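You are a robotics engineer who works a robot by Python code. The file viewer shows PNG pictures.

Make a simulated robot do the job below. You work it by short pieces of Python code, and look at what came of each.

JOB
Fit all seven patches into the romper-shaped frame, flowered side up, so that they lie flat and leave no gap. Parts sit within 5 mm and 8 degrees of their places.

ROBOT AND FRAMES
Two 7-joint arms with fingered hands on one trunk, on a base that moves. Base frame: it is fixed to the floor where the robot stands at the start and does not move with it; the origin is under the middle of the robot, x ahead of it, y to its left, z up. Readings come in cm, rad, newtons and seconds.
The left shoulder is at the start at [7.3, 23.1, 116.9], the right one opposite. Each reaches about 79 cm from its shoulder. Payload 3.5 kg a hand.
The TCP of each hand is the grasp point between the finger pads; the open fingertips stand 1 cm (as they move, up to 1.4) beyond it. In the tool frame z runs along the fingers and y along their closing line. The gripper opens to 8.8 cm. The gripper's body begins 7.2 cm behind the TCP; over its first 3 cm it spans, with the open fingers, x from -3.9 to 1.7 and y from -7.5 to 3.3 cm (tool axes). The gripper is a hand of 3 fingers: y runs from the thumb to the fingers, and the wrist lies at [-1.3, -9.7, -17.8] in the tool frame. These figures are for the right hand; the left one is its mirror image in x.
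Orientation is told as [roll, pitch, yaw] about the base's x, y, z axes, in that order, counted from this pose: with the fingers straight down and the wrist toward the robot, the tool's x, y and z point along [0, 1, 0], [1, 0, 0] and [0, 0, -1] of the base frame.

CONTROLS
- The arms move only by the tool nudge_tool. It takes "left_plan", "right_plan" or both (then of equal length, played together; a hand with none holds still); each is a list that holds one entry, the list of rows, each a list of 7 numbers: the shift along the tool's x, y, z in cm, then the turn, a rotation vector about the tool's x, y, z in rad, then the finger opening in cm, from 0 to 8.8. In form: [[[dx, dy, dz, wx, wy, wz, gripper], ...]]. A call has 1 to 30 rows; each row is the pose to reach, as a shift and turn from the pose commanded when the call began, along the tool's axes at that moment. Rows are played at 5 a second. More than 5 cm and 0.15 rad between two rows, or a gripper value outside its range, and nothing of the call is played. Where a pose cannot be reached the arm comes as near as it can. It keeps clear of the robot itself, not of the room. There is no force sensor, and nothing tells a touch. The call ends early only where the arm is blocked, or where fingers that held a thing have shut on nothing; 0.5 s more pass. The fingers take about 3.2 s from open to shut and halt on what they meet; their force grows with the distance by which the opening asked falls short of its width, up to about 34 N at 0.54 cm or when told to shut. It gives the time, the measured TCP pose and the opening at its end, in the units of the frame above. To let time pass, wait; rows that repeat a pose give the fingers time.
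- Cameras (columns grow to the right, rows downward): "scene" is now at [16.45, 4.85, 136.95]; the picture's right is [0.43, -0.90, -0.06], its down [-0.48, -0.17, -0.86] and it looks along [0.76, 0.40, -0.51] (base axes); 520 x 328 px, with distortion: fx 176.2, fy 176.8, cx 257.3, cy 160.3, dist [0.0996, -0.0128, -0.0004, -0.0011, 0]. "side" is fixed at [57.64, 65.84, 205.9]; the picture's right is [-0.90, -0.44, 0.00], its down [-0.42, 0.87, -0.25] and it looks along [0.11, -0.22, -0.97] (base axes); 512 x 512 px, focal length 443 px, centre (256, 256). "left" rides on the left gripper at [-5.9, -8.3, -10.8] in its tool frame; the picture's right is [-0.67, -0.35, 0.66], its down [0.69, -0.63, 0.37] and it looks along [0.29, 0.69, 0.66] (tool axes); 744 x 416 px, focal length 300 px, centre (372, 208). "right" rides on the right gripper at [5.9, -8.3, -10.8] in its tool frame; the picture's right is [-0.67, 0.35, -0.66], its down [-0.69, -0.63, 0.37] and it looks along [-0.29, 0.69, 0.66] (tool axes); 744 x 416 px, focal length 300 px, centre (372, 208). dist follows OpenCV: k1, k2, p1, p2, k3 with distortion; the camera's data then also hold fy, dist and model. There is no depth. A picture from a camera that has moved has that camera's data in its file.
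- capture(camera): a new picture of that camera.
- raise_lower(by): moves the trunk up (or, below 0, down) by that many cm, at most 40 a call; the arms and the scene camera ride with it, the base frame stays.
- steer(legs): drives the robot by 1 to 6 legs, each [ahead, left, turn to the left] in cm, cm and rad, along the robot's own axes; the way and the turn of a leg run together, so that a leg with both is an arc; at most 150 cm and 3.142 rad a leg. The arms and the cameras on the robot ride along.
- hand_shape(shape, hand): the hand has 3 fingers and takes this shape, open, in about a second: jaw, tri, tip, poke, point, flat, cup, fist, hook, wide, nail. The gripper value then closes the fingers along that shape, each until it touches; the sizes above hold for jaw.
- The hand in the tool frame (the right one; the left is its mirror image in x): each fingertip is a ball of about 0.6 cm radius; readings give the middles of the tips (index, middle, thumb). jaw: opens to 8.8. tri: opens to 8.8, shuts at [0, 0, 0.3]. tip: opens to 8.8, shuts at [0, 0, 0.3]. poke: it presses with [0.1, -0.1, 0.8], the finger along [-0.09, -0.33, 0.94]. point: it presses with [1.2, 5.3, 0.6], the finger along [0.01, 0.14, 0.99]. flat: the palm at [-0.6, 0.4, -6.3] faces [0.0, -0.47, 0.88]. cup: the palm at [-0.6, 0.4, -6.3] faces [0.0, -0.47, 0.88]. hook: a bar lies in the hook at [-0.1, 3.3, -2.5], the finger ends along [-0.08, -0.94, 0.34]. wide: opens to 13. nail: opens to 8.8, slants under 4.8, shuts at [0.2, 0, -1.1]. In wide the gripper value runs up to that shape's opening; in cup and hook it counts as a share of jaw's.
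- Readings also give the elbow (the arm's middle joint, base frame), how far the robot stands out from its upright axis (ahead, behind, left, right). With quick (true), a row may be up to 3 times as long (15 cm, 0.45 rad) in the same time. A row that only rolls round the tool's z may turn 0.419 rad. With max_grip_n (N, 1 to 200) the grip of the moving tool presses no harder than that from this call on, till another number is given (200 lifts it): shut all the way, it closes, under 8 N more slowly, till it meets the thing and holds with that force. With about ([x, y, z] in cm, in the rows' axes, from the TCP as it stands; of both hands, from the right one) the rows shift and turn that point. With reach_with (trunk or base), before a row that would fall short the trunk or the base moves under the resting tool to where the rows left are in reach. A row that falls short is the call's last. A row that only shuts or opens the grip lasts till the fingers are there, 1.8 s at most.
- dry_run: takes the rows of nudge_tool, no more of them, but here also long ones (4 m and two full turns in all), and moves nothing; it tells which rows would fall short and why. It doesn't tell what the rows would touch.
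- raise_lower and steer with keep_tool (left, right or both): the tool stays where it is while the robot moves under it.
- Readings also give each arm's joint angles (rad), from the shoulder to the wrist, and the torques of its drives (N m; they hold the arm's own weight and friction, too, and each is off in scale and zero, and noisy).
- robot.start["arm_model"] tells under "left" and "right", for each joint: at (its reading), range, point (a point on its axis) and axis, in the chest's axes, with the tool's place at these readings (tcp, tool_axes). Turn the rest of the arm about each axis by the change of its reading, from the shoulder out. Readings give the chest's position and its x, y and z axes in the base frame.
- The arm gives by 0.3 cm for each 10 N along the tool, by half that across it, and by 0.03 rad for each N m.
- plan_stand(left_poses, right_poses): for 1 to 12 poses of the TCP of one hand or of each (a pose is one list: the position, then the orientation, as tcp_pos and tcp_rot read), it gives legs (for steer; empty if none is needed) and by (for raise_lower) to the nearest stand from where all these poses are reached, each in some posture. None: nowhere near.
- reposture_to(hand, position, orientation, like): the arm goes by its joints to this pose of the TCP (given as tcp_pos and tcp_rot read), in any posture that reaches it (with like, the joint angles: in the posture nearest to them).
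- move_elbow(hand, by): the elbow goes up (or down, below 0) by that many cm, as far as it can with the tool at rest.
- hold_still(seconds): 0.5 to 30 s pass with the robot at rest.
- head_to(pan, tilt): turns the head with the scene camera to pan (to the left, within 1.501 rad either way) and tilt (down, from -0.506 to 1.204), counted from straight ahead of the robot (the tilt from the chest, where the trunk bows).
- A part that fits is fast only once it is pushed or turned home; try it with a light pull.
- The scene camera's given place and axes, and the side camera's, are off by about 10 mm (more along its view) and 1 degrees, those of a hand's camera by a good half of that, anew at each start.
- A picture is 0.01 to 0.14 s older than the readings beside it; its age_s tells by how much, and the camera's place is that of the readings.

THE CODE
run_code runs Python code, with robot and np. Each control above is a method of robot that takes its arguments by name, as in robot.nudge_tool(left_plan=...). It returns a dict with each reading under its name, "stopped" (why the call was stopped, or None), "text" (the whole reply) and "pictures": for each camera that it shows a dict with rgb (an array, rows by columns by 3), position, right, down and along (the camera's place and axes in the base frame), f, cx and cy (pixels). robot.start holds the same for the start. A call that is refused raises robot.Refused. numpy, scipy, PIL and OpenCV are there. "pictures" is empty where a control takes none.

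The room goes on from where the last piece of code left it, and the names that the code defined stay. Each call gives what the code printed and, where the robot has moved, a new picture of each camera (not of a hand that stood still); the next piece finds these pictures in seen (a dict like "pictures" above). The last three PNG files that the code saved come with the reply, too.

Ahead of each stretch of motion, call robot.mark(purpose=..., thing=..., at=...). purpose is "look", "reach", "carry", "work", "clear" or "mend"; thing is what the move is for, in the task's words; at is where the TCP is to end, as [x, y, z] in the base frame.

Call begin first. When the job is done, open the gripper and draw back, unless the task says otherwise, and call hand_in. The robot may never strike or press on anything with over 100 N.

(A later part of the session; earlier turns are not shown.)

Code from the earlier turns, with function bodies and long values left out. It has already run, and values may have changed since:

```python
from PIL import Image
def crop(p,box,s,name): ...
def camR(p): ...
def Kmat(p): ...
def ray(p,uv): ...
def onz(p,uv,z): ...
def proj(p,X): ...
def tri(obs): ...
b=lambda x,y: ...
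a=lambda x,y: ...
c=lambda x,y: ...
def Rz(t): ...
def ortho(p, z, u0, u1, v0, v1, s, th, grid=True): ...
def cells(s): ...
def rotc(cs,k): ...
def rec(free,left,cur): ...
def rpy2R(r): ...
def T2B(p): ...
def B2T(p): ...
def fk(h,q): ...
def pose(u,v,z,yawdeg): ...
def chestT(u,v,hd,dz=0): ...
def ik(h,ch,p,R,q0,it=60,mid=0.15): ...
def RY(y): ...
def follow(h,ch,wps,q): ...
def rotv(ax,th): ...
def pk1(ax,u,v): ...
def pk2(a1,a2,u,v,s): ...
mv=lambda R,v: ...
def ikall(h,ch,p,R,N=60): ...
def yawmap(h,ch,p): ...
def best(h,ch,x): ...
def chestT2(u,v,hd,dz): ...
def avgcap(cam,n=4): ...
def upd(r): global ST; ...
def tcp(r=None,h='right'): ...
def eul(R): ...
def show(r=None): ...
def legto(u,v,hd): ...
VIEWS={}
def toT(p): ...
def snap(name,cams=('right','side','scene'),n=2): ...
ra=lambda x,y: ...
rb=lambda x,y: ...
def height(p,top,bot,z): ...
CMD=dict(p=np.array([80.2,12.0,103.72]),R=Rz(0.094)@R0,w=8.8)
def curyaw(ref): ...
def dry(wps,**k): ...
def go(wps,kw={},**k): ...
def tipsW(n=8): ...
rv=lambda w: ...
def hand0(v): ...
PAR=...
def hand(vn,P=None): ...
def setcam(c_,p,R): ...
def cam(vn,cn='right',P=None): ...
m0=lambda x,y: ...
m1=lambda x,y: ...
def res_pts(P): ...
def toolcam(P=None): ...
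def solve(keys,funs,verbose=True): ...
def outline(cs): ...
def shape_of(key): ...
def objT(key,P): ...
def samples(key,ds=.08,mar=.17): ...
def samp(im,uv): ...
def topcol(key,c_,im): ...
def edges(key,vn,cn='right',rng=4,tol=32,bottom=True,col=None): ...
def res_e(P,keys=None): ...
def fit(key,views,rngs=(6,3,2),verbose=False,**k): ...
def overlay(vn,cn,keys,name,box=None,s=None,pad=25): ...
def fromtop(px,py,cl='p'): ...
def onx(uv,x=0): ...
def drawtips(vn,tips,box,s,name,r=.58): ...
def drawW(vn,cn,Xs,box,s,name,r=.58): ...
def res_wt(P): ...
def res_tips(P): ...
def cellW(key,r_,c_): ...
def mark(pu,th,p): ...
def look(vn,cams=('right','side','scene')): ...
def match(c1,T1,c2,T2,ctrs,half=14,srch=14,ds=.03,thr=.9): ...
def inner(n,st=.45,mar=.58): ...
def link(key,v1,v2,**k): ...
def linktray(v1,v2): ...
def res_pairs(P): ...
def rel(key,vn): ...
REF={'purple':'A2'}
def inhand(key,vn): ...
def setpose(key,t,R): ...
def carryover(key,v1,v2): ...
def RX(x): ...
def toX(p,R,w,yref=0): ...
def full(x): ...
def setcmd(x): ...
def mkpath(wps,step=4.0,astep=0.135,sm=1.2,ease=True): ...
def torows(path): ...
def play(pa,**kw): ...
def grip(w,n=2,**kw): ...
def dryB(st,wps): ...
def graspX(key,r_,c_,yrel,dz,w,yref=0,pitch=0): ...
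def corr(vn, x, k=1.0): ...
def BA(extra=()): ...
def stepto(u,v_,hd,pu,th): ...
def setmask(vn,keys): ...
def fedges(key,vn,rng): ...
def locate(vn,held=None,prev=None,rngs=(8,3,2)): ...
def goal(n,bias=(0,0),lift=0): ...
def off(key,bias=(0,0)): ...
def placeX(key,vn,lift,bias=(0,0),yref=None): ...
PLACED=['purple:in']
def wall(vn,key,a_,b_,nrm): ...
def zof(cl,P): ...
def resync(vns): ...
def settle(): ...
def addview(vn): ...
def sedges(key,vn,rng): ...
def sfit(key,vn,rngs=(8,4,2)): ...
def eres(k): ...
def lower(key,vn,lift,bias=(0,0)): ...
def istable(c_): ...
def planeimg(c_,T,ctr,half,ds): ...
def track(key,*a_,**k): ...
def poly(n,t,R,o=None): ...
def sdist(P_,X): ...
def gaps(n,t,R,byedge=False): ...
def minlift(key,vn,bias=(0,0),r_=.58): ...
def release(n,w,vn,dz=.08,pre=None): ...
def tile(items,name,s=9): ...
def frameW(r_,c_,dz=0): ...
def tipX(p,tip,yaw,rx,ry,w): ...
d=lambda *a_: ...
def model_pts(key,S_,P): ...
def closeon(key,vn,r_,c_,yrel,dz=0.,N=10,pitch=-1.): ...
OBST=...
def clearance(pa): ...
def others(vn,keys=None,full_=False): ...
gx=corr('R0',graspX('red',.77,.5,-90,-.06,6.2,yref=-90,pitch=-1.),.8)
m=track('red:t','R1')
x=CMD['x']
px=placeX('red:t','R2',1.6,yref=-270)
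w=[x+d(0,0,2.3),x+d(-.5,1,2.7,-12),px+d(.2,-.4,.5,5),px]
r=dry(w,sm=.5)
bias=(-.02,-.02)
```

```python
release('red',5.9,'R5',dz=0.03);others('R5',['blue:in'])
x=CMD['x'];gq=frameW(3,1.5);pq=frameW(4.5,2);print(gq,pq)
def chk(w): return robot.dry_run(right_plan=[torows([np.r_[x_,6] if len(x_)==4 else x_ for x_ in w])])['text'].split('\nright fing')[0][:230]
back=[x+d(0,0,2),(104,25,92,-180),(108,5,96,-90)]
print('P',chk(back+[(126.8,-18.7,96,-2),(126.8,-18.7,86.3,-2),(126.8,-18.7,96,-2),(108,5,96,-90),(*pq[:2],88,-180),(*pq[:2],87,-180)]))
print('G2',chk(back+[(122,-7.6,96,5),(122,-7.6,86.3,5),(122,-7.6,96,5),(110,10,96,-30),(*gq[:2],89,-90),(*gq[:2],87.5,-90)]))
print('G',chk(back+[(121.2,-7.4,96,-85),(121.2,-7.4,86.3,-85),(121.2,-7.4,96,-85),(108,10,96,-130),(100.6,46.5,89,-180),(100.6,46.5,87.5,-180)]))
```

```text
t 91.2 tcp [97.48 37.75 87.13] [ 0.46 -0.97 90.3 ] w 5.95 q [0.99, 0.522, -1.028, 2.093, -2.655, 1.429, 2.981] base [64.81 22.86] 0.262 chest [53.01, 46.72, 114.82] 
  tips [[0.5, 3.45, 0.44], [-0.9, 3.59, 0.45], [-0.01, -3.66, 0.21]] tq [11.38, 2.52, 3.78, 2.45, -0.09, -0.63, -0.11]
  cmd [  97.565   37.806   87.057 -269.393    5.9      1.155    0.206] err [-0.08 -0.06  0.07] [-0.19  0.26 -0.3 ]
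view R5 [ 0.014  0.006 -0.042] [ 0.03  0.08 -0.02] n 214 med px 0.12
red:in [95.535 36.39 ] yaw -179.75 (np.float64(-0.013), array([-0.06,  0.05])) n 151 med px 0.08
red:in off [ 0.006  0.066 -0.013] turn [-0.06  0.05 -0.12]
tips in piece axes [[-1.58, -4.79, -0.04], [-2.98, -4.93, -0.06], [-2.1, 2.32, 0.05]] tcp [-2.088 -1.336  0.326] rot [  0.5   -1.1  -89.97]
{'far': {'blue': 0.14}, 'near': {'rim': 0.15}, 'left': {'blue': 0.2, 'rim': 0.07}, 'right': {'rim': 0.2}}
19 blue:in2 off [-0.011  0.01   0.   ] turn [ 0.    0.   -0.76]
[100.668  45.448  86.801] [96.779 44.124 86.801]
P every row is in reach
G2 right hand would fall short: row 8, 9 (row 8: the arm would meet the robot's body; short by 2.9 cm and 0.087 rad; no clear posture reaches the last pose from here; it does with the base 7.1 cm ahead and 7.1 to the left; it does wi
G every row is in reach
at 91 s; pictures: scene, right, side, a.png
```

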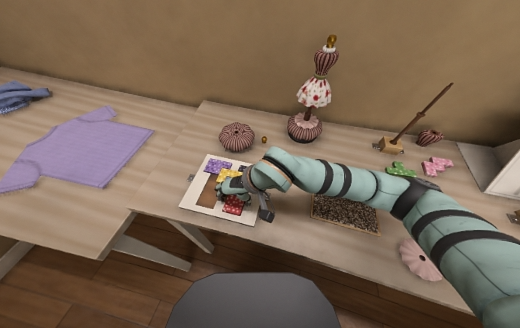

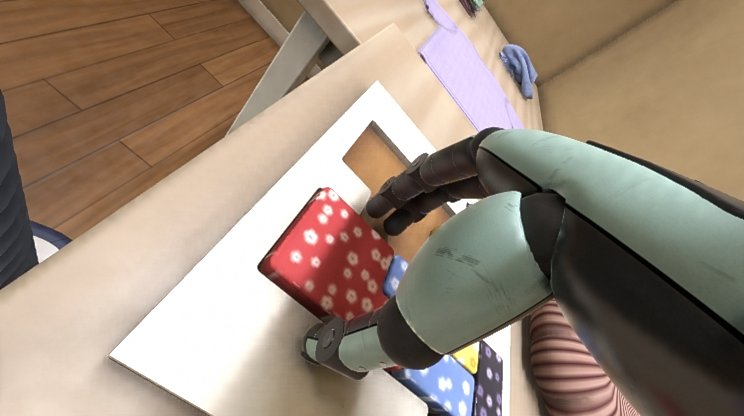

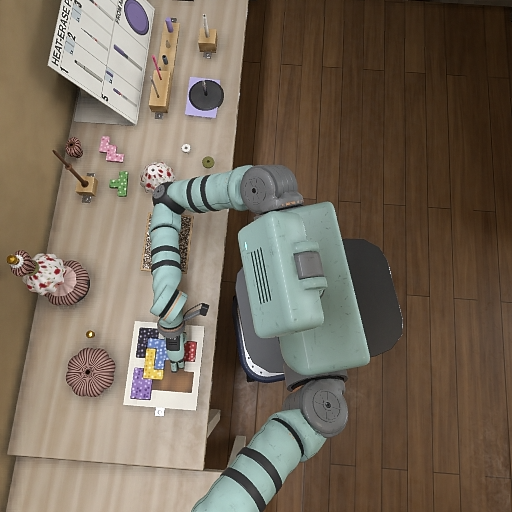

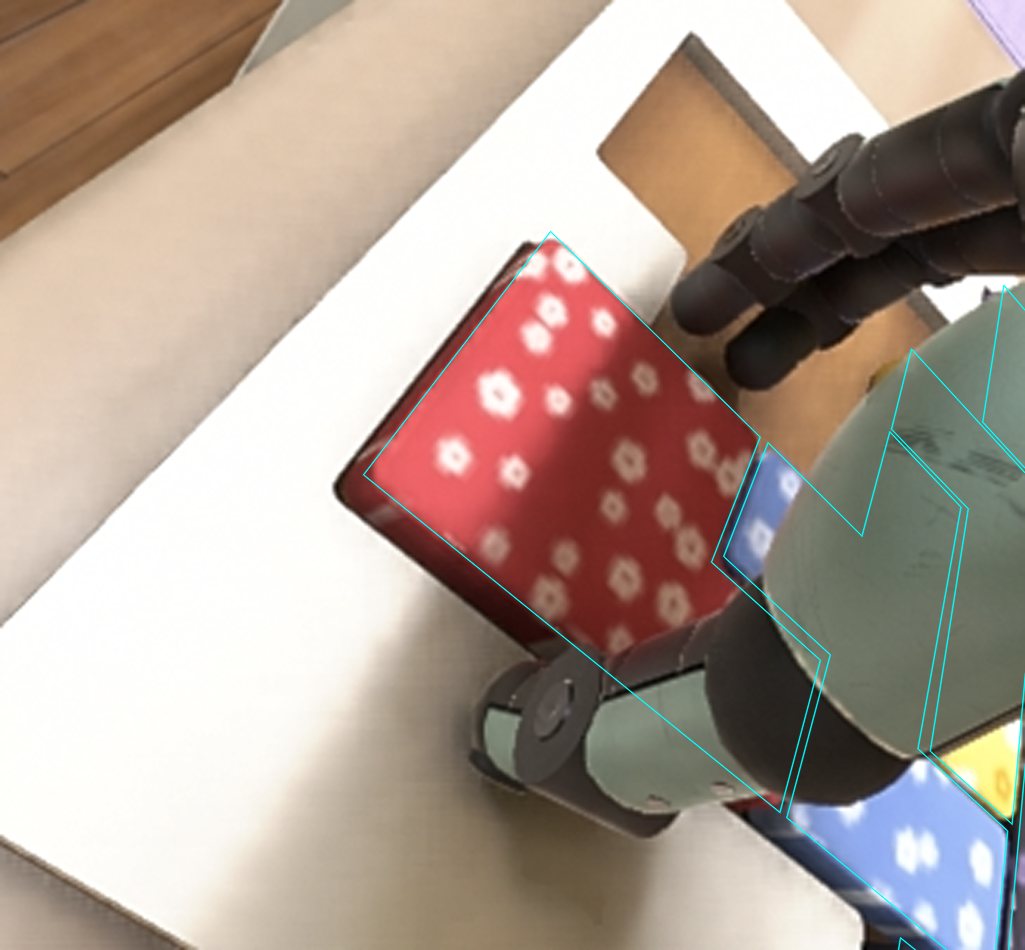

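```python
PAR['red:in'][3:]=0
sdc=cam('S','side')
print('rod top',tri([(sdc,(52.5,150.5)),(cam('A1'),(675,42)),(cam('A0'),(578.5,122.5))]))
Image.fromarray(np.hstack([ortho(sdc,z,118,140,-32,-2,24,0) for z in(86.3,89.5)])).save('a.png')
for vn in['A0','A1','A2','A3','B1','B2','B5','C1','N1','L0','L2','Y0','Y6','Y8']:
    c_=cam(vn);print(vn,proj(c_,[135,-17.5,88]).round(),end=';')
crop(VIEWS['L0']['right'],(440,280,640,416),6,'b.png');crop(VIEWS['Y0']['scene'],(370,75,480,185),9,'c.png')
```

```text
rod top (array([131.01 ,  -6.389, 108.298]), [array([ 0.1, -0.1]), array([-0.9,  0.4]), array([ 0.4, -0.4])])
A0 [[502. 202.]];A1 [[533. 176.]];A2 [[533. 176.]];A3 [[579. 178.]];B1 [[589. 299.]];B2 [[748. 598.]];B5 [[619. 272.]];C1 [[687. 381.]];N1 [[653. 432.]];L0 [[550. 310.]];L2 [[582. 302.]];Y0 [[-598. -395.]];Y6 [[614. 350.]];Y8 [[611. 348.]];
at 91 s; pictures: a.png, b.png, c.png
```

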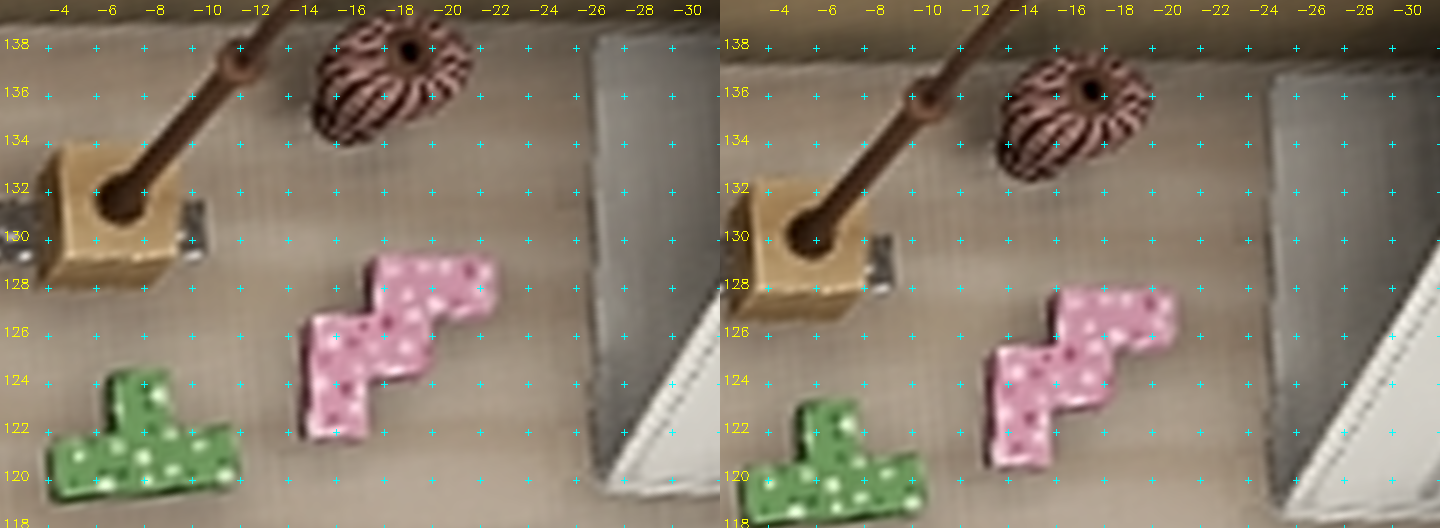

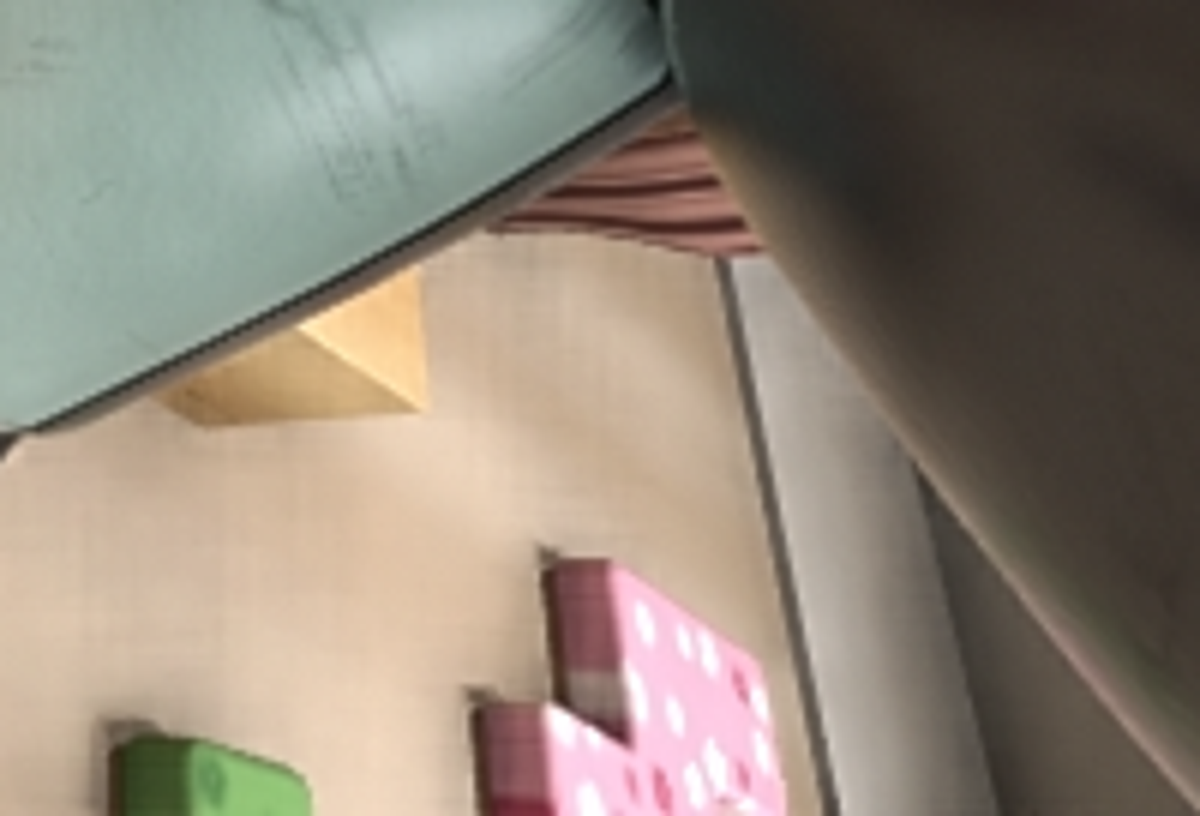

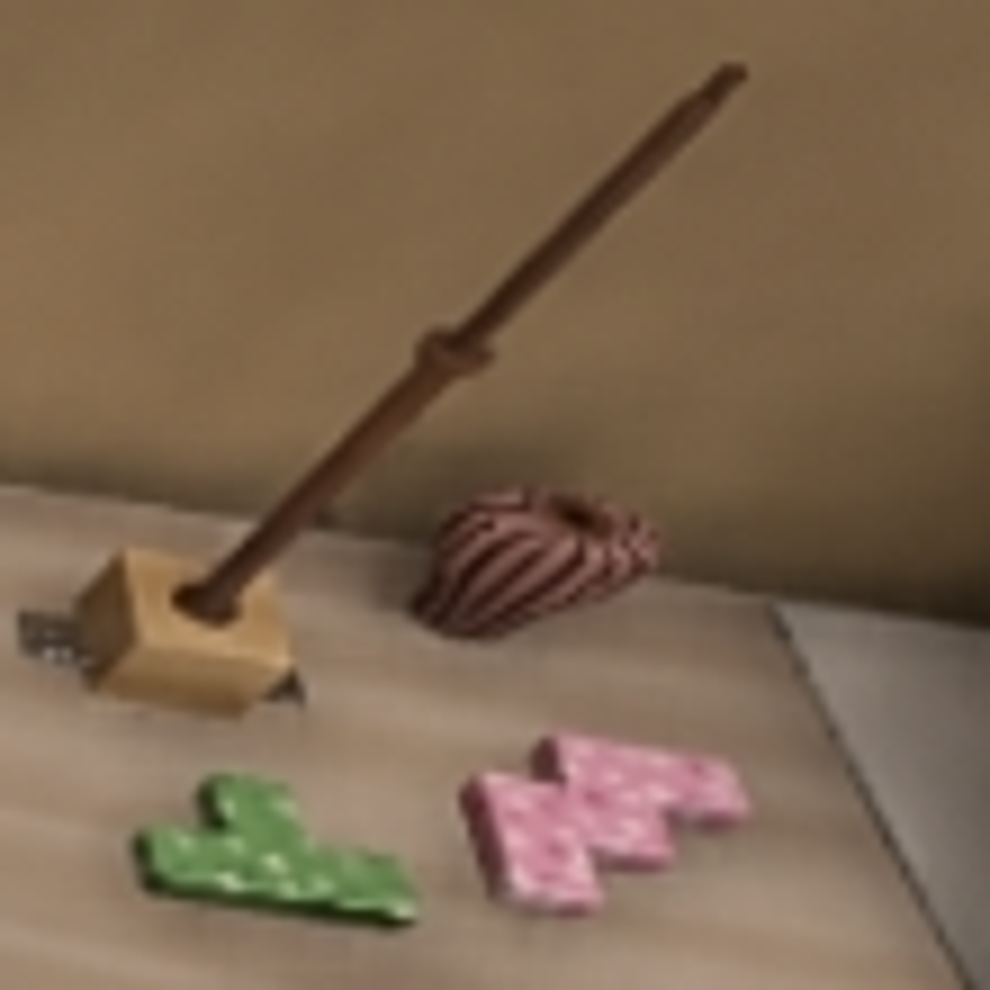

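```python
OBST.update(bust=(135.9,-17,2.1,85,90.5),rod=(131,-6.4,.8,85,108.5),block=(131,-6.4,3.6,85,88.5))
dd=ray(sdc,(48,62))[0];print('card top',sdc['position']+dd*(-27.7-sdc['position'][1])/dd[1])
hx=graspX('pink',.5,.88,0,3.,6.2,pitch=-1.);x=CMD['x'];print(hx)
w=[x+d(0,0,2.2),(104,25,92,-180,6.2),(108,5,96,-95,6.2),(115,-15,96,-30,6.2),hx+d(-2,0,3.5,-3),hx];pa=mkpath(w,astep=.145,sm=.6);print(len(pa),clearance(pa))
h=len(pa)-28;print(chk(list(pa[::2])+[pa[-1]]))
mark('reach','pink patch',hx-d(0,0,3));play(pa[:h]);t=chk(list(pa[h:]));assert t.startswith('every'),t
play(pa[h:])
look('P0');r0=PAR['pink'].copy();sfit('pink','P0',(8,4,2,2));print(r0);overlay('P0','right',['pink'],'a.png',pad=40)
```

```text
card top [134.443 -27.7   112.352]
[126.852 -18.461  89.341  -2.449   6.2    -0.043  -0.999]
36 {'skirt': 5.7, 'cone': 5.5, 'conetop': 2.7, 'bust': 2.1, 'card2': 4.9, 'card3': 5.0, 'card4': 5.6}
every row is in reach
t 93.4 tcp [101.45  30.09  90.97] [ -0.17  -0.86 143.64] w 5.99 q [1.187, 0.733, -1.007, 1.869, -1.794, 1.58, 1.679] base [64.81 22.86] 0.262 chest [53.05, 46.71, 114.82] 
  tips [[0.44, 3.59, 0.46], [-0.9, 3.59, 0.45], [-0.01, -3.66, 0.21]] tq [13.52, 3.61, 3.99, 1.21, 0.26, -0.1, -0.17]
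  cmd [ 101.395   30.183   90.89  -216.183    6.079    0.468    0.083] err [ 0.06 -0.09  0.08] [ 0.18  0.51 -0.17]
t 99.6 tcp [126.89 -18.69  89.19] [-0.06 -0.97 -2.52] w 6.07 q [1.724, 1.733, -2.199, 1.597, -1.892, 0.396, -2.457] base [64.81 22.86] 0.262 chest [53.18, 46.62, 114.79] 
  tips [[0.44, 3.59, 0.46], [-0.9, 3.59, 0.45], [-0.01, -3.66, 0.21]] tq [7.81, 2.23, 3.71, -1.56, -0.11, -0.58, -0.14]
  cmd [126.852 -18.461  89.341  -2.449   6.2    -0.043  -0.999] err [ 0.03 -0.23 -0.15] [-0.06  0.03 -0.07]
('pink', 'P0', 'right') [128.181 -16.263  -0.022] {(0, 0): (12, -0.08), (1, 0): (23, -0.11), (1, 1): (28, -0.05), (2, 0): (6, -0.3), (2, 1): (5, 0.31), (3, 0): (12, -0.35), (4, 0): (1, -0.55), (4, 1): (7, 1.0), (8, 0): (33, 0.16), (9, 0): (10, -0.23), (9, 1): (8, 0.38)}
[128.248 -16.231  -0.043]
at 100 s; pictures: scene, right, side, a.png
```

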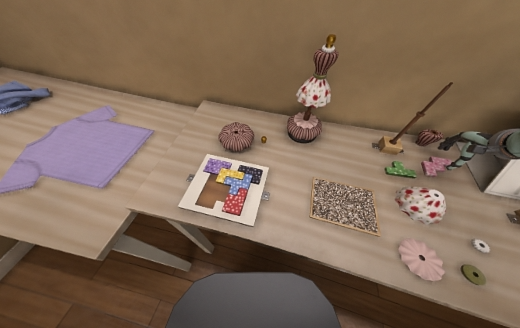

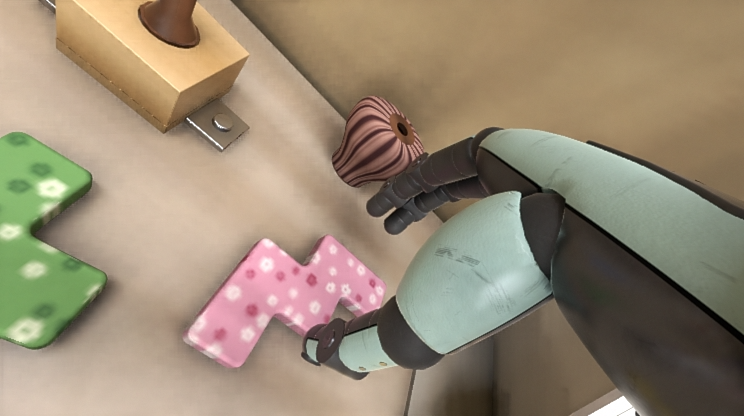

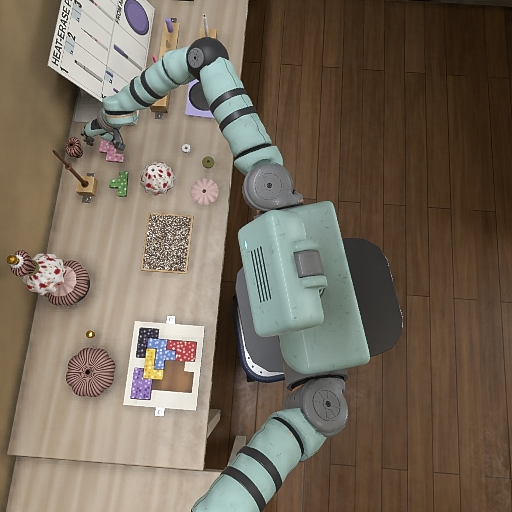

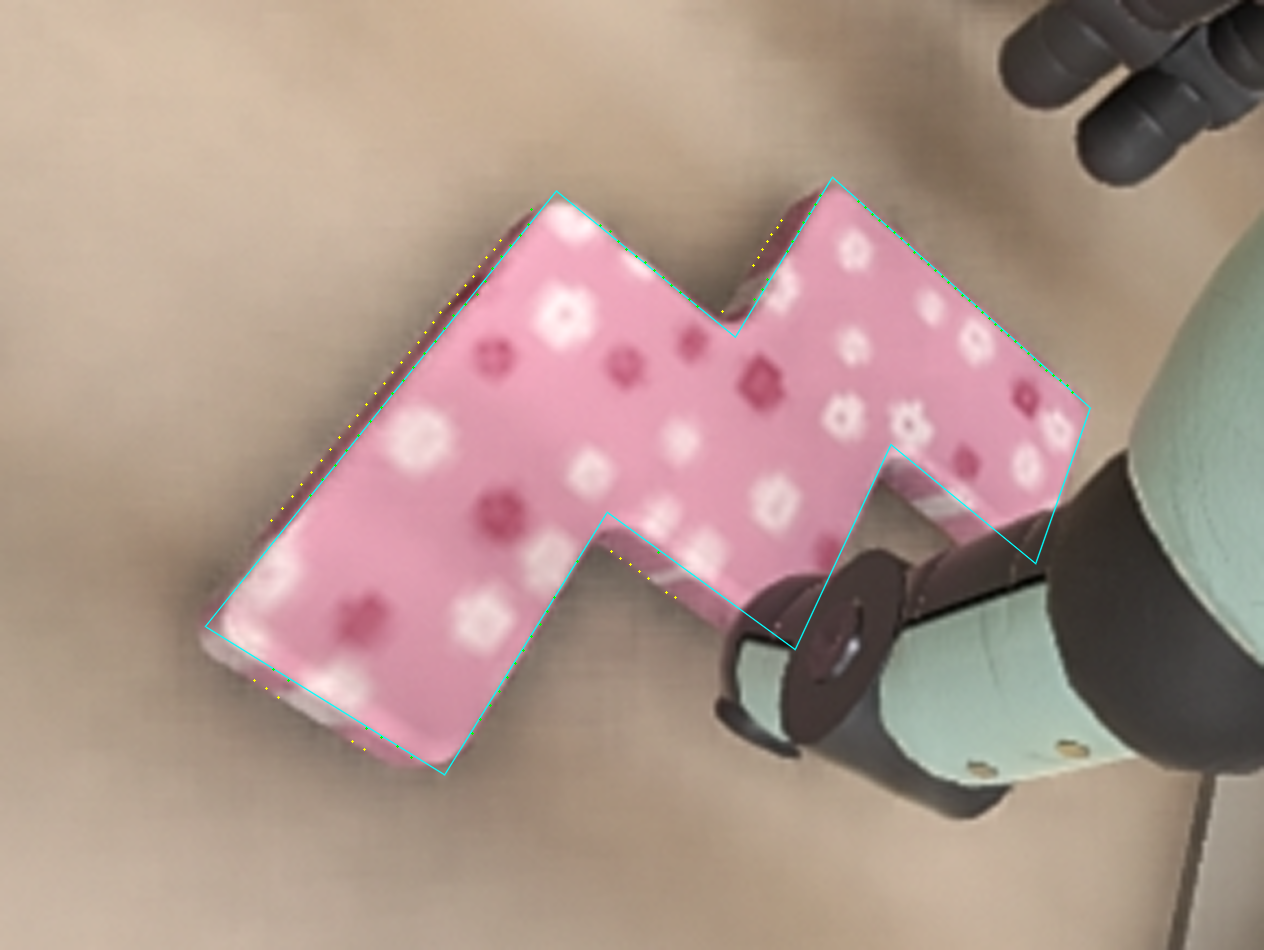

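```python
sfit('green','P0',(12,5,2));ks=[('pink','P0','right'),('green','P0','right')]
solve(['v_P0','pink','green'],[lambda P:res_e(P,ks)*.6]);REF['pink']='P0';rel('pink','P0')
gx=corr('P0',graspX('pink',.5,.92,0,-.05,6.2,pitch=-1.),.8);r=dry([gx],step=1.3);assert r['text'].startswith('every');go([gx],step=1.3)
look('P1',('right',));PAR['pink:t']=np.r_[PAR['pink'],0,0,0];m=track('pink:t','P1');rel('pink:t','P1')
assert m is not None
closeon('pink:t','P1',.5,.92,0,dz=-.06)
look('P2',('right',));track('pink:t','P2');rel('pink:t','P2');overlay('P2','right',['pink:t'],'a.png',pad=50)
```

```text
('green', 'P0', 'right') [123.095  -5.394   0.083] {(2, 1): (5, -1.87), (3, 0): (4, 1.25), (3, 1): (11, -0.36), (4, 0): (13, -0.46), (5, 0): (8, -0.02), (5, 1): (9, 0.02), (6, 0): (13, -0.07), (7, 0): (1, -0.37)}
v_P0 [ 0.    -0.    -0.013 -0.001 -0.002 -0.   ] +- [0.07  0.07  0.014 0.001 0.001 0.001]
pink [128.182 -16.261  -0.022] +- [0.071 0.07  0.002]
green [123.094  -5.401   0.083] +- [0.074 0.071 0.002]
rms [0.64]
tips in piece axes [[2.45, -2.1, 2.51], [2.42, -3.44, 2.53], [-4.81, -2.39, 2.64]] tcp [-1.159 -2.464  2.912] rot [-0.11 -1.01 -1.25]
5 rows: every row is in reach
right fingertips at the last pose, as now bent (base frame): [[127.8, 31.6, 86.0], [128.3, 30.3, 86.0], [121.1, 28.6, 86.1]]
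t 101.5 tcp [126.72 -18.56  86.34] [ 0.11 -0.63 -1.14] w 6.07 q [1.634, 1.681, -2.19, 1.566, -1.944, 0.298, -2.347] base [64.81 22.86] 0.262 chest [53.2, 46.63, 114.78] 
  tips [[0.44, 3.59, 0.46], [-0.9, 3.59, 0.45], [-0.01, -3.66, 0.21]] tq [7.88, 3.87, 3.43, -1.57, -0.1, -0.46, -0.1]
  cmd [126.737 -18.432  86.361  -1.212   6.2     0.065  -0.992] err [-0.01 -0.13 -0.02] [0.04 0.36 0.07]
pink:t [128.155 -16.25 ] yaw -1.29 (np.float64(0.008), array([0.11, 0.1 ])) n 72 med px 0.04
tips in piece axes [[2.3, -1.89, -0.39], [2.31, -3.23, -0.38], [-4.95, -2.34, -0.24]] tcp [-1.291 -2.328  0.023] rot [-0.03 -0.78  0.05]
grasp error [0.01  0.062 0.083]
t 103.3 tcp [126.74 -18.42  86.26] [ 0.23 -0.63 -1.14] w 4.5 q [1.63, 1.679, -2.189, 1.567, -1.951, 0.298, -2.34] base [64.81 22.86] 0.262 chest [53.2, 46.63, 114.78] 
  tips [[0.46, 2.93, 0.18], [-0.92, 2.81, 0.32], [0.02, -3.02, 0.23]] tq [8.38, 3.88, 3.61, -1.6, -0.09, -0.47, -0.09]
  cmd [126.737 -18.432  86.295  -1.212   0.      0.065  -0.992] err [ 0.    0.02 -0.03] [0.15 0.36 0.07]
pink:t [128.208 -16.236] yaw -2.25 (np.float64(0.073), array([ 0.98, -0.25])) n 71 med px 0.05
tips in piece axes [[1.65, -1.8, -0.27], [1.56, -3.18, -0.39], [-4.29, -2.35, -0.35]] tcp [-1.269 -2.307 -0.102] rot [-0.78 -0.41  1.05]
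at 103 s; pictures: scene, right, side, a.png
```

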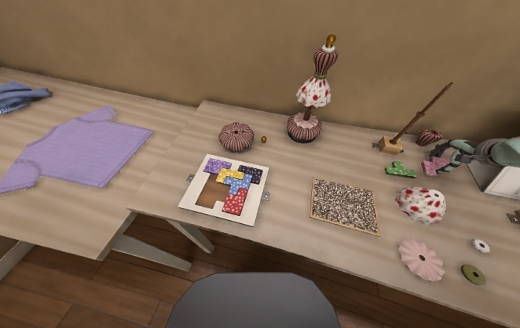

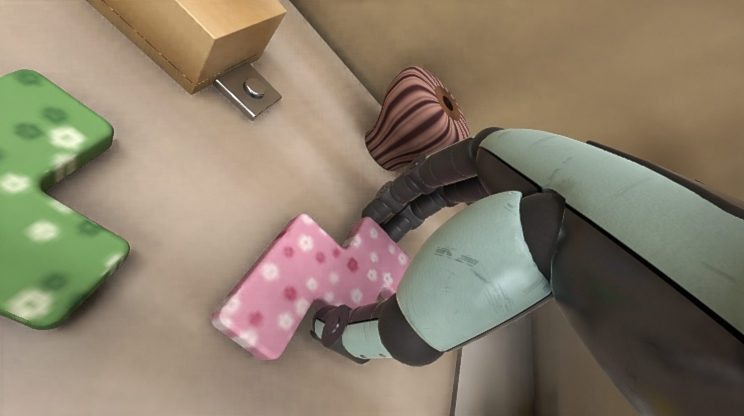

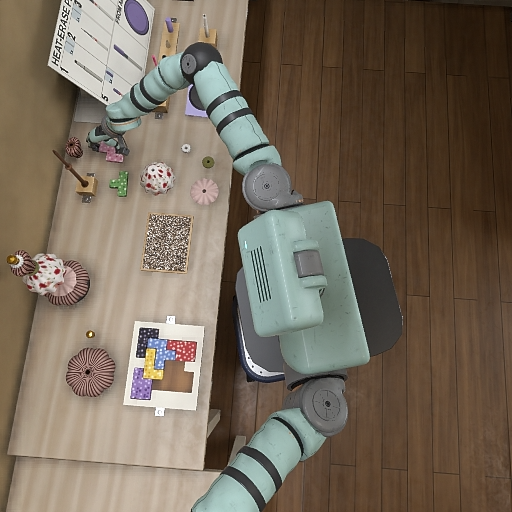

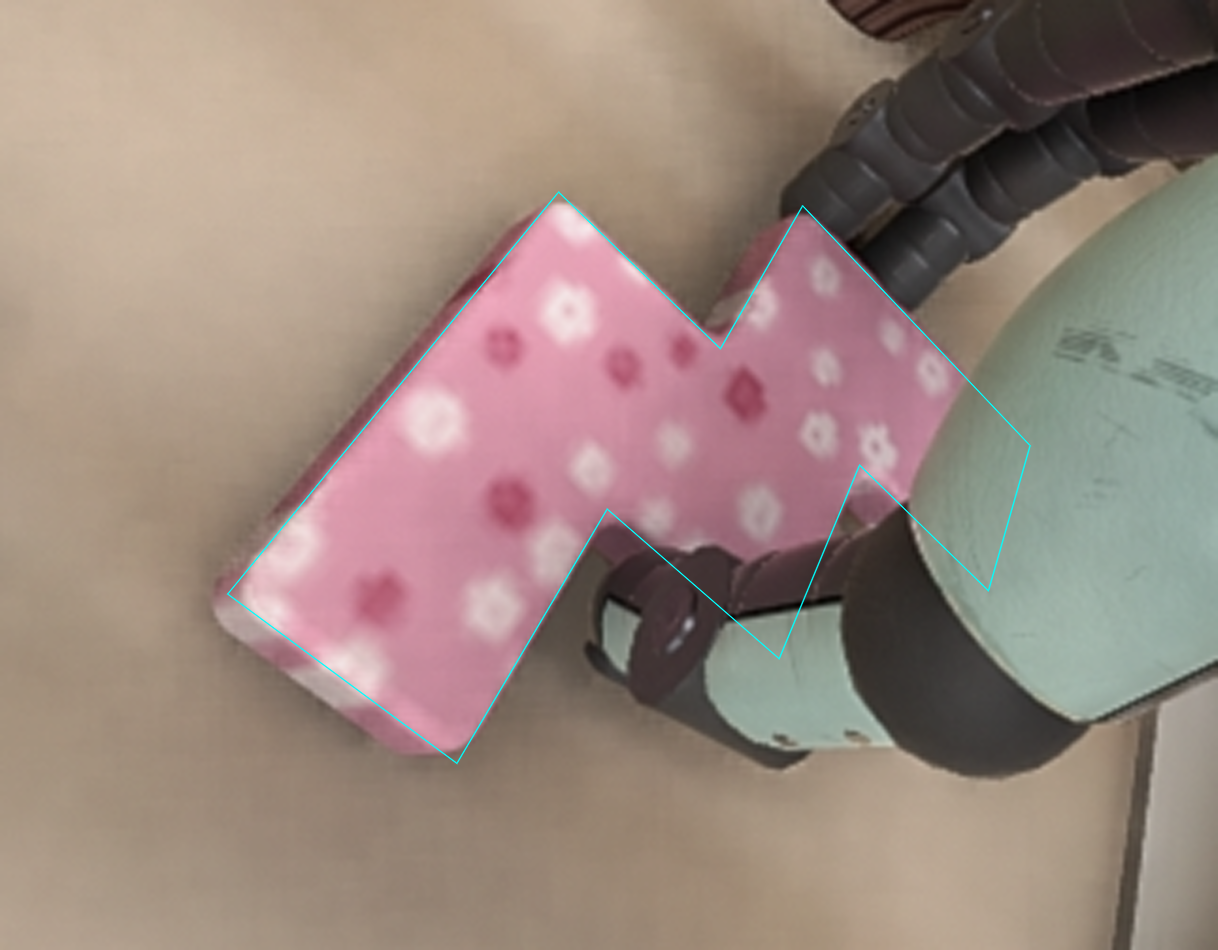

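```python
x=CMD['x'];px=placeX('pink:t','P2',1.6,yref=-180);print(px)
w=[x+d(-.4,0,3),(122.8,-15,90.8,-8,0),(121.5,-3,90.8,-28,0),(112,9,90,-68,0),(103,26,89.3,-128,0),px+d(.2,-1,.7,3),px];pa=mkpath(w,sm=.8,astep=.14);print(len(pa),clearance(pa));t=chk(list(pa));print(t)
assert t.startswith('every') and len(pa)<=30
mark('carry','pink patch',placeX('pink:t','P2',.4,yref=-180));play(pa)
look('P3');locate('P3','pink:t','P2');off('pink:t');rel('pink:t','P3');others('P3');overlay('P3','right',['pink:t','fin','fout']+PLACED,'a.png',box=(0,30,600,416))
```

```text
[  96.75    43.832   88.299 -178.58     0.       0.771    0.434]
26 {'rod': 2.8, 'block': 2.5, 'cone': 3.1, 'conetop': 4.5, 'bust': 1.4, 'card2': 4.5, 'card3': 5.1, 'card4': 5.7}
every row is in reach
t 109.5 tcp [96.77 43.79 88.25] [  -0.74   -0.57 -178.3 ] w 4.51 q [1.339, 0.065, -1.009, 1.199, -2.161, 2.117, 0.857] base [64.81 22.86] 0.262 chest [52.97, 46.75, 114.84] 
  tips [[0.46, 2.93, 0.18], [-0.92, 2.81, 0.32], [0.01, -2.99, 0.25]] tq [13.49, 1.68, 3.71, 2.21, 0.34, 0.25, -0.14]
  cmd [  96.75    43.832   88.299 -178.58     0.       0.771    0.434] err [ 0.02 -0.04 -0.05] [-0.04  0.16  0.28]
view P3 [-0.107 -0.015 -0.008] [-0.01  0.02 -0.01] n 89 med px 0.07
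pink:t off [-0.002 -0.011  1.565] turn [-0.29  0.76  0.6 ]
tips in piece axes [[1.7, -1.8, -0.28], [1.59, -3.18, -0.4], [-4.22, -2.32, -0.32]] tcp [-1.227 -2.292 -0.082] rot [-0.93  0.18  0.71]
too few 0
too few 0
too few 0
37 blue:in2 off [0.02  0.016 0.   ] turn [ 0.    0.   -0.67]
175 red:in2 off [0.021 0.065 0.   ] turn [ 0.    0.   -0.16]
at 110 s; pictures: scene, right, side, a.png
```

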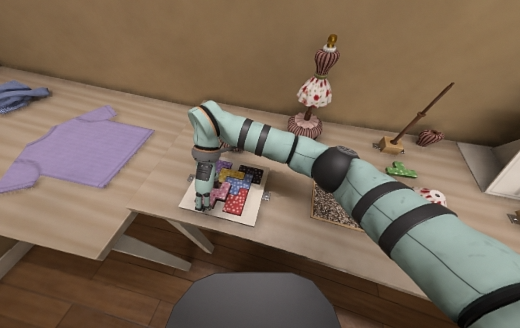

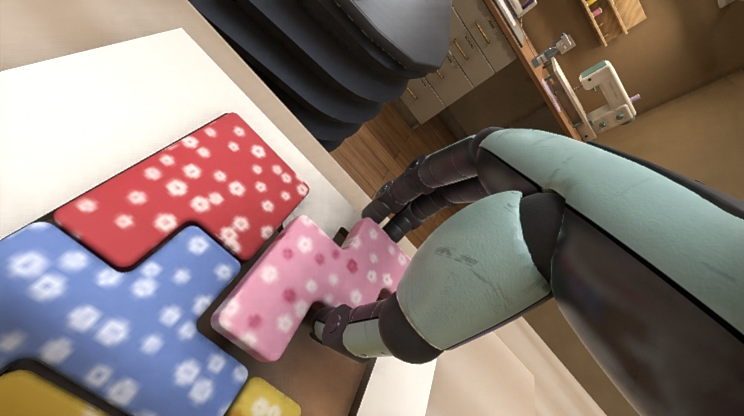

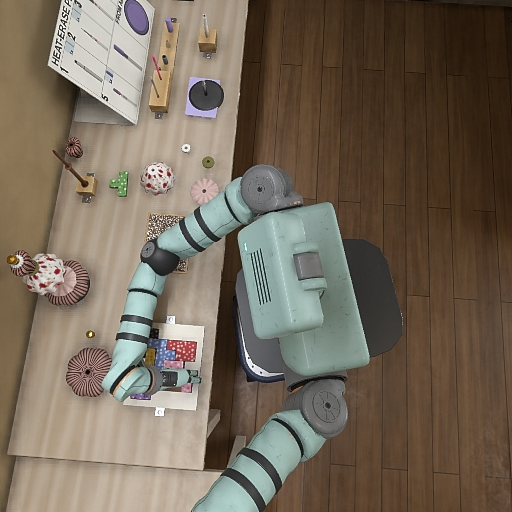

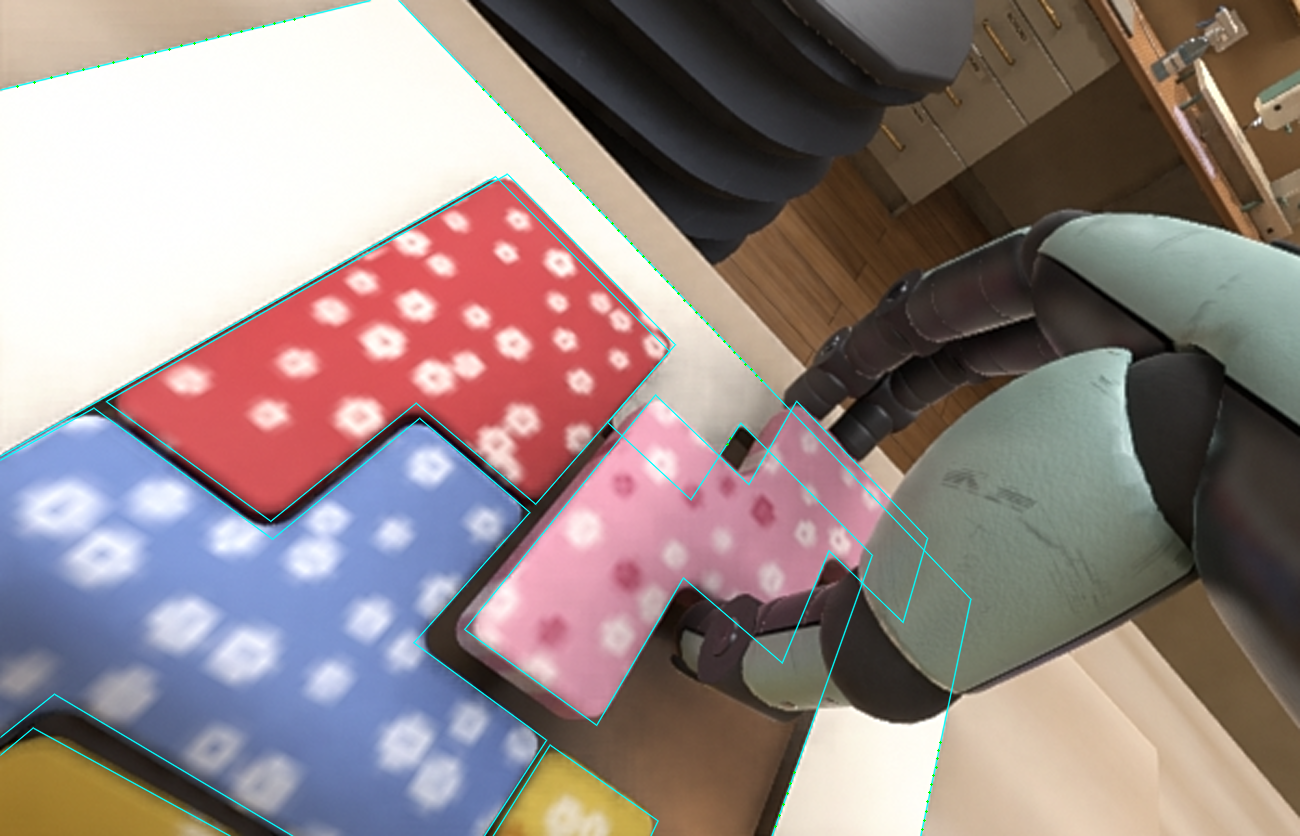

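```python
bias=(-.01,.025);print(gaps('pink',*goal('pink',bias)),minlift('pink:t','P3',bias))
lower('pink:t','P3',minlift('pink:t','P3',bias).max()+.04,bias)
look('P4');locate('P4','pink:t','P3');off('pink:t');rel('pink:t','P4');print(gaps('pink',*objT('pink:t',PAR)));others('P4',['blue:in','red:in']);overlay('P4','right',['pink:t','fin'],'a.png',box=(160,150,460,416))
```

```text
{'far': {'blue': 0.21}, 'near': {'rim': 0.14}, 'left': {'rim': 0.12}, 'right': {'blue': 0.15, 'red': 0.16, 'rim': 0.17}} [ 0.248  0.365 -0.308]
shift [-0.01  0.04 -1.17 -0.59  0.    0.29 -0.77]
t 110.5 tcp [96.61 43.74 87.22] [  -1.26    0.06 -179.1 ] w 4.53 q [1.312, 0.066, -1.012, 1.206, -2.175, 2.084, 0.871] base [64.81 22.86] 0.262 chest [52.97, 46.76, 114.84] 
  tips [[0.46, 2.93, 0.18], [-0.92, 2.81, 0.32], [0.01, -2.99, 0.25]] tq [13.14, 2.03, 3.76, 2.32, 0.37, 0.13, -0.12]
  cmd [  96.738   43.875   87.129 -179.171    0.       1.06    -0.336] err [-0.13 -0.13  0.09] [0.2  0.3  0.07]
view P4 [-0.015  0.032 -0.105] [-0.04  0.01  0.02] n 102 med px 0.08
pink:t off [0.044 0.06  0.463] turn [ 2.13 -0.27  0.24]
tips in piece axes [[1.69, -1.8, -0.22], [1.58, -3.18, -0.38], [-4.23, -2.28, -0.32]] tcp [-1.239 -2.279 -0.059] rot [ 0.91 -0.27  0.29]
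{'far': {'blue': 0.14}, 'near': {'rim': 0.17}, 'left': {'rim': 0.11}, 'right': {'blue': 0.17, 'red': 0.18, 'rim': 0.18}}
37 blue:in2 off [0.015 0.025 0.   ] turn [ 0.    0.   -0.61]
175 red:in2 off [0.017 0.069 0.   ] turn [ 0.    0.   -0.12]
at 111 s; pictures: scene, right, side, a.png
```

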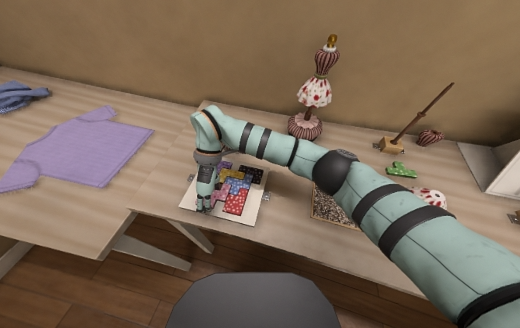

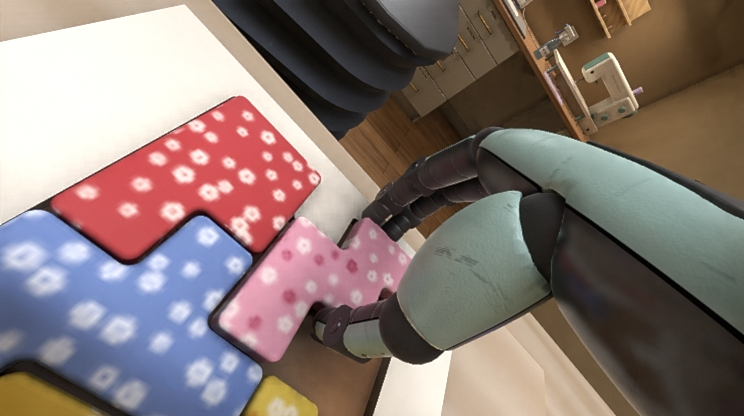

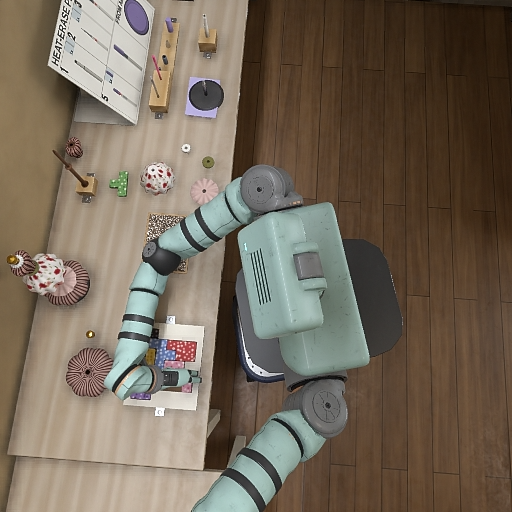

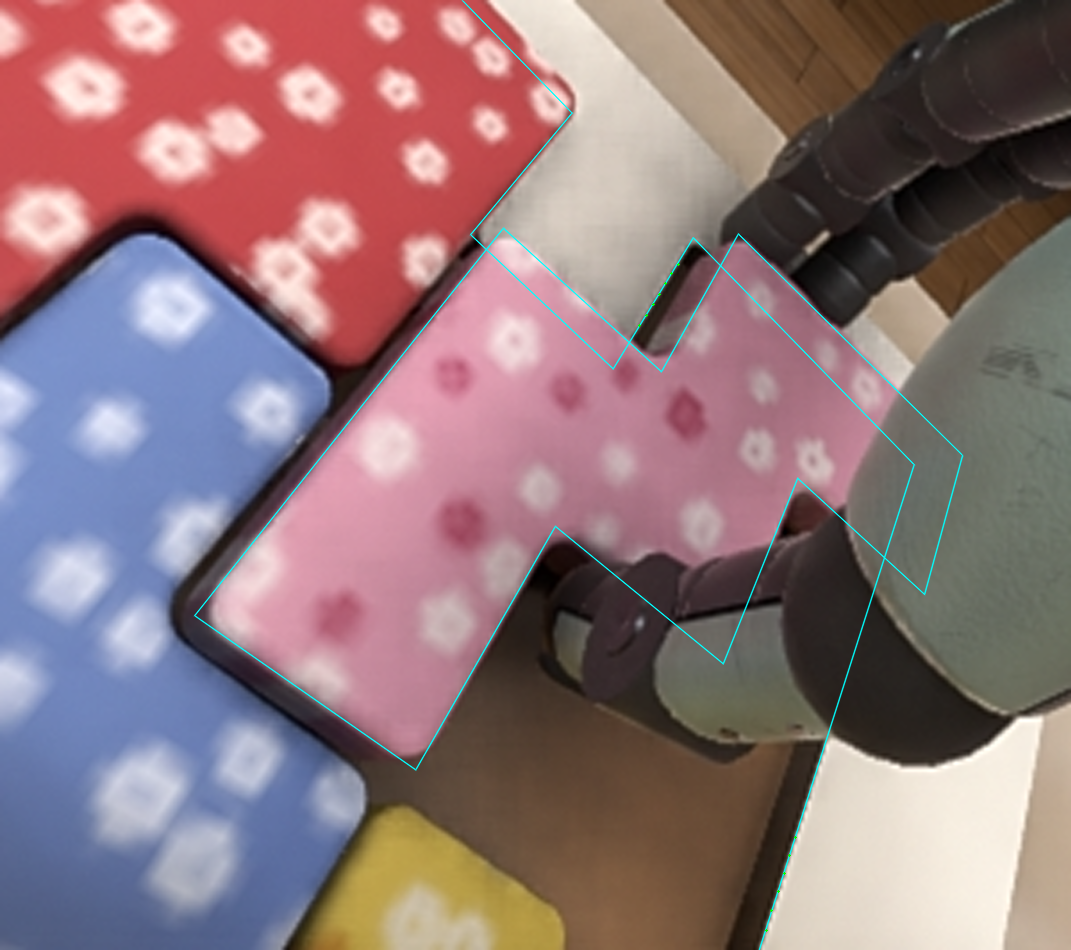

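```python
x=CMD['x']+d(-.05,-.1,-.03,0,0,-.6);play([(x+CMD['x'])/2,x])
look('P5');locate('P5','pink:t','P4');off('pink:t');rel('pink:t','P5');print(gaps('pink',*objT('pink:t',PAR)));others('P5',['blue:in','red:in']);overlay('P5','right',['pink:t','fin'],'a.png',box=(160,150,460,416))
```

```text
t 111.1 tcp [96.7  43.93 87.17] [  -0.74    0.17 -179.1 ] w 4.53 q [1.318, 0.065, -1.018, 1.204, -2.175, 2.089, 0.874] base [64.81 22.86] 0.262 chest [52.96, 46.76, 114.84] 
  tips [[0.46, 2.93, 0.18], [-0.92, 2.81, 0.32], [0.01, -2.99, 0.25]] tq [13.23, 1.86, 3.81, 2.31, 0.34, 0.17, -0.09]
  cmd [  96.688   43.775   87.099 -179.171    0.       0.46    -0.336] err [0.01 0.16 0.07] [0.29 0.18 0.07]
view P5 [-0.071 -0.04  -0.022] [-0.04  0.02 -0.01] n 92 med px 0.07
pink:t off [-0.006  0.     0.463] turn [ 1.54 -0.36  0.27]
tips in piece axes [[1.69, -1.8, -0.22], [1.58, -3.18, -0.38], [-4.23, -2.28, -0.32]] tcp [-1.24  -2.279 -0.057] rot [ 0.87 -0.24  0.28]
{'far': {'blue': 0.19}, 'near': {'rim': 0.12}, 'left': {'rim': 0.17}, 'right': {'blue': 0.12, 'red': 0.12, 'rim': 0.12}}
37 blue:in2 off [0.018 0.024 0.   ] turn [ 0.    0.   -0.62]
175 red:in2 off [0.019 0.067 0.   ] turn [ 0.    0.   -0.11]
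at 111 s; pictures: scene, side, a.png
```

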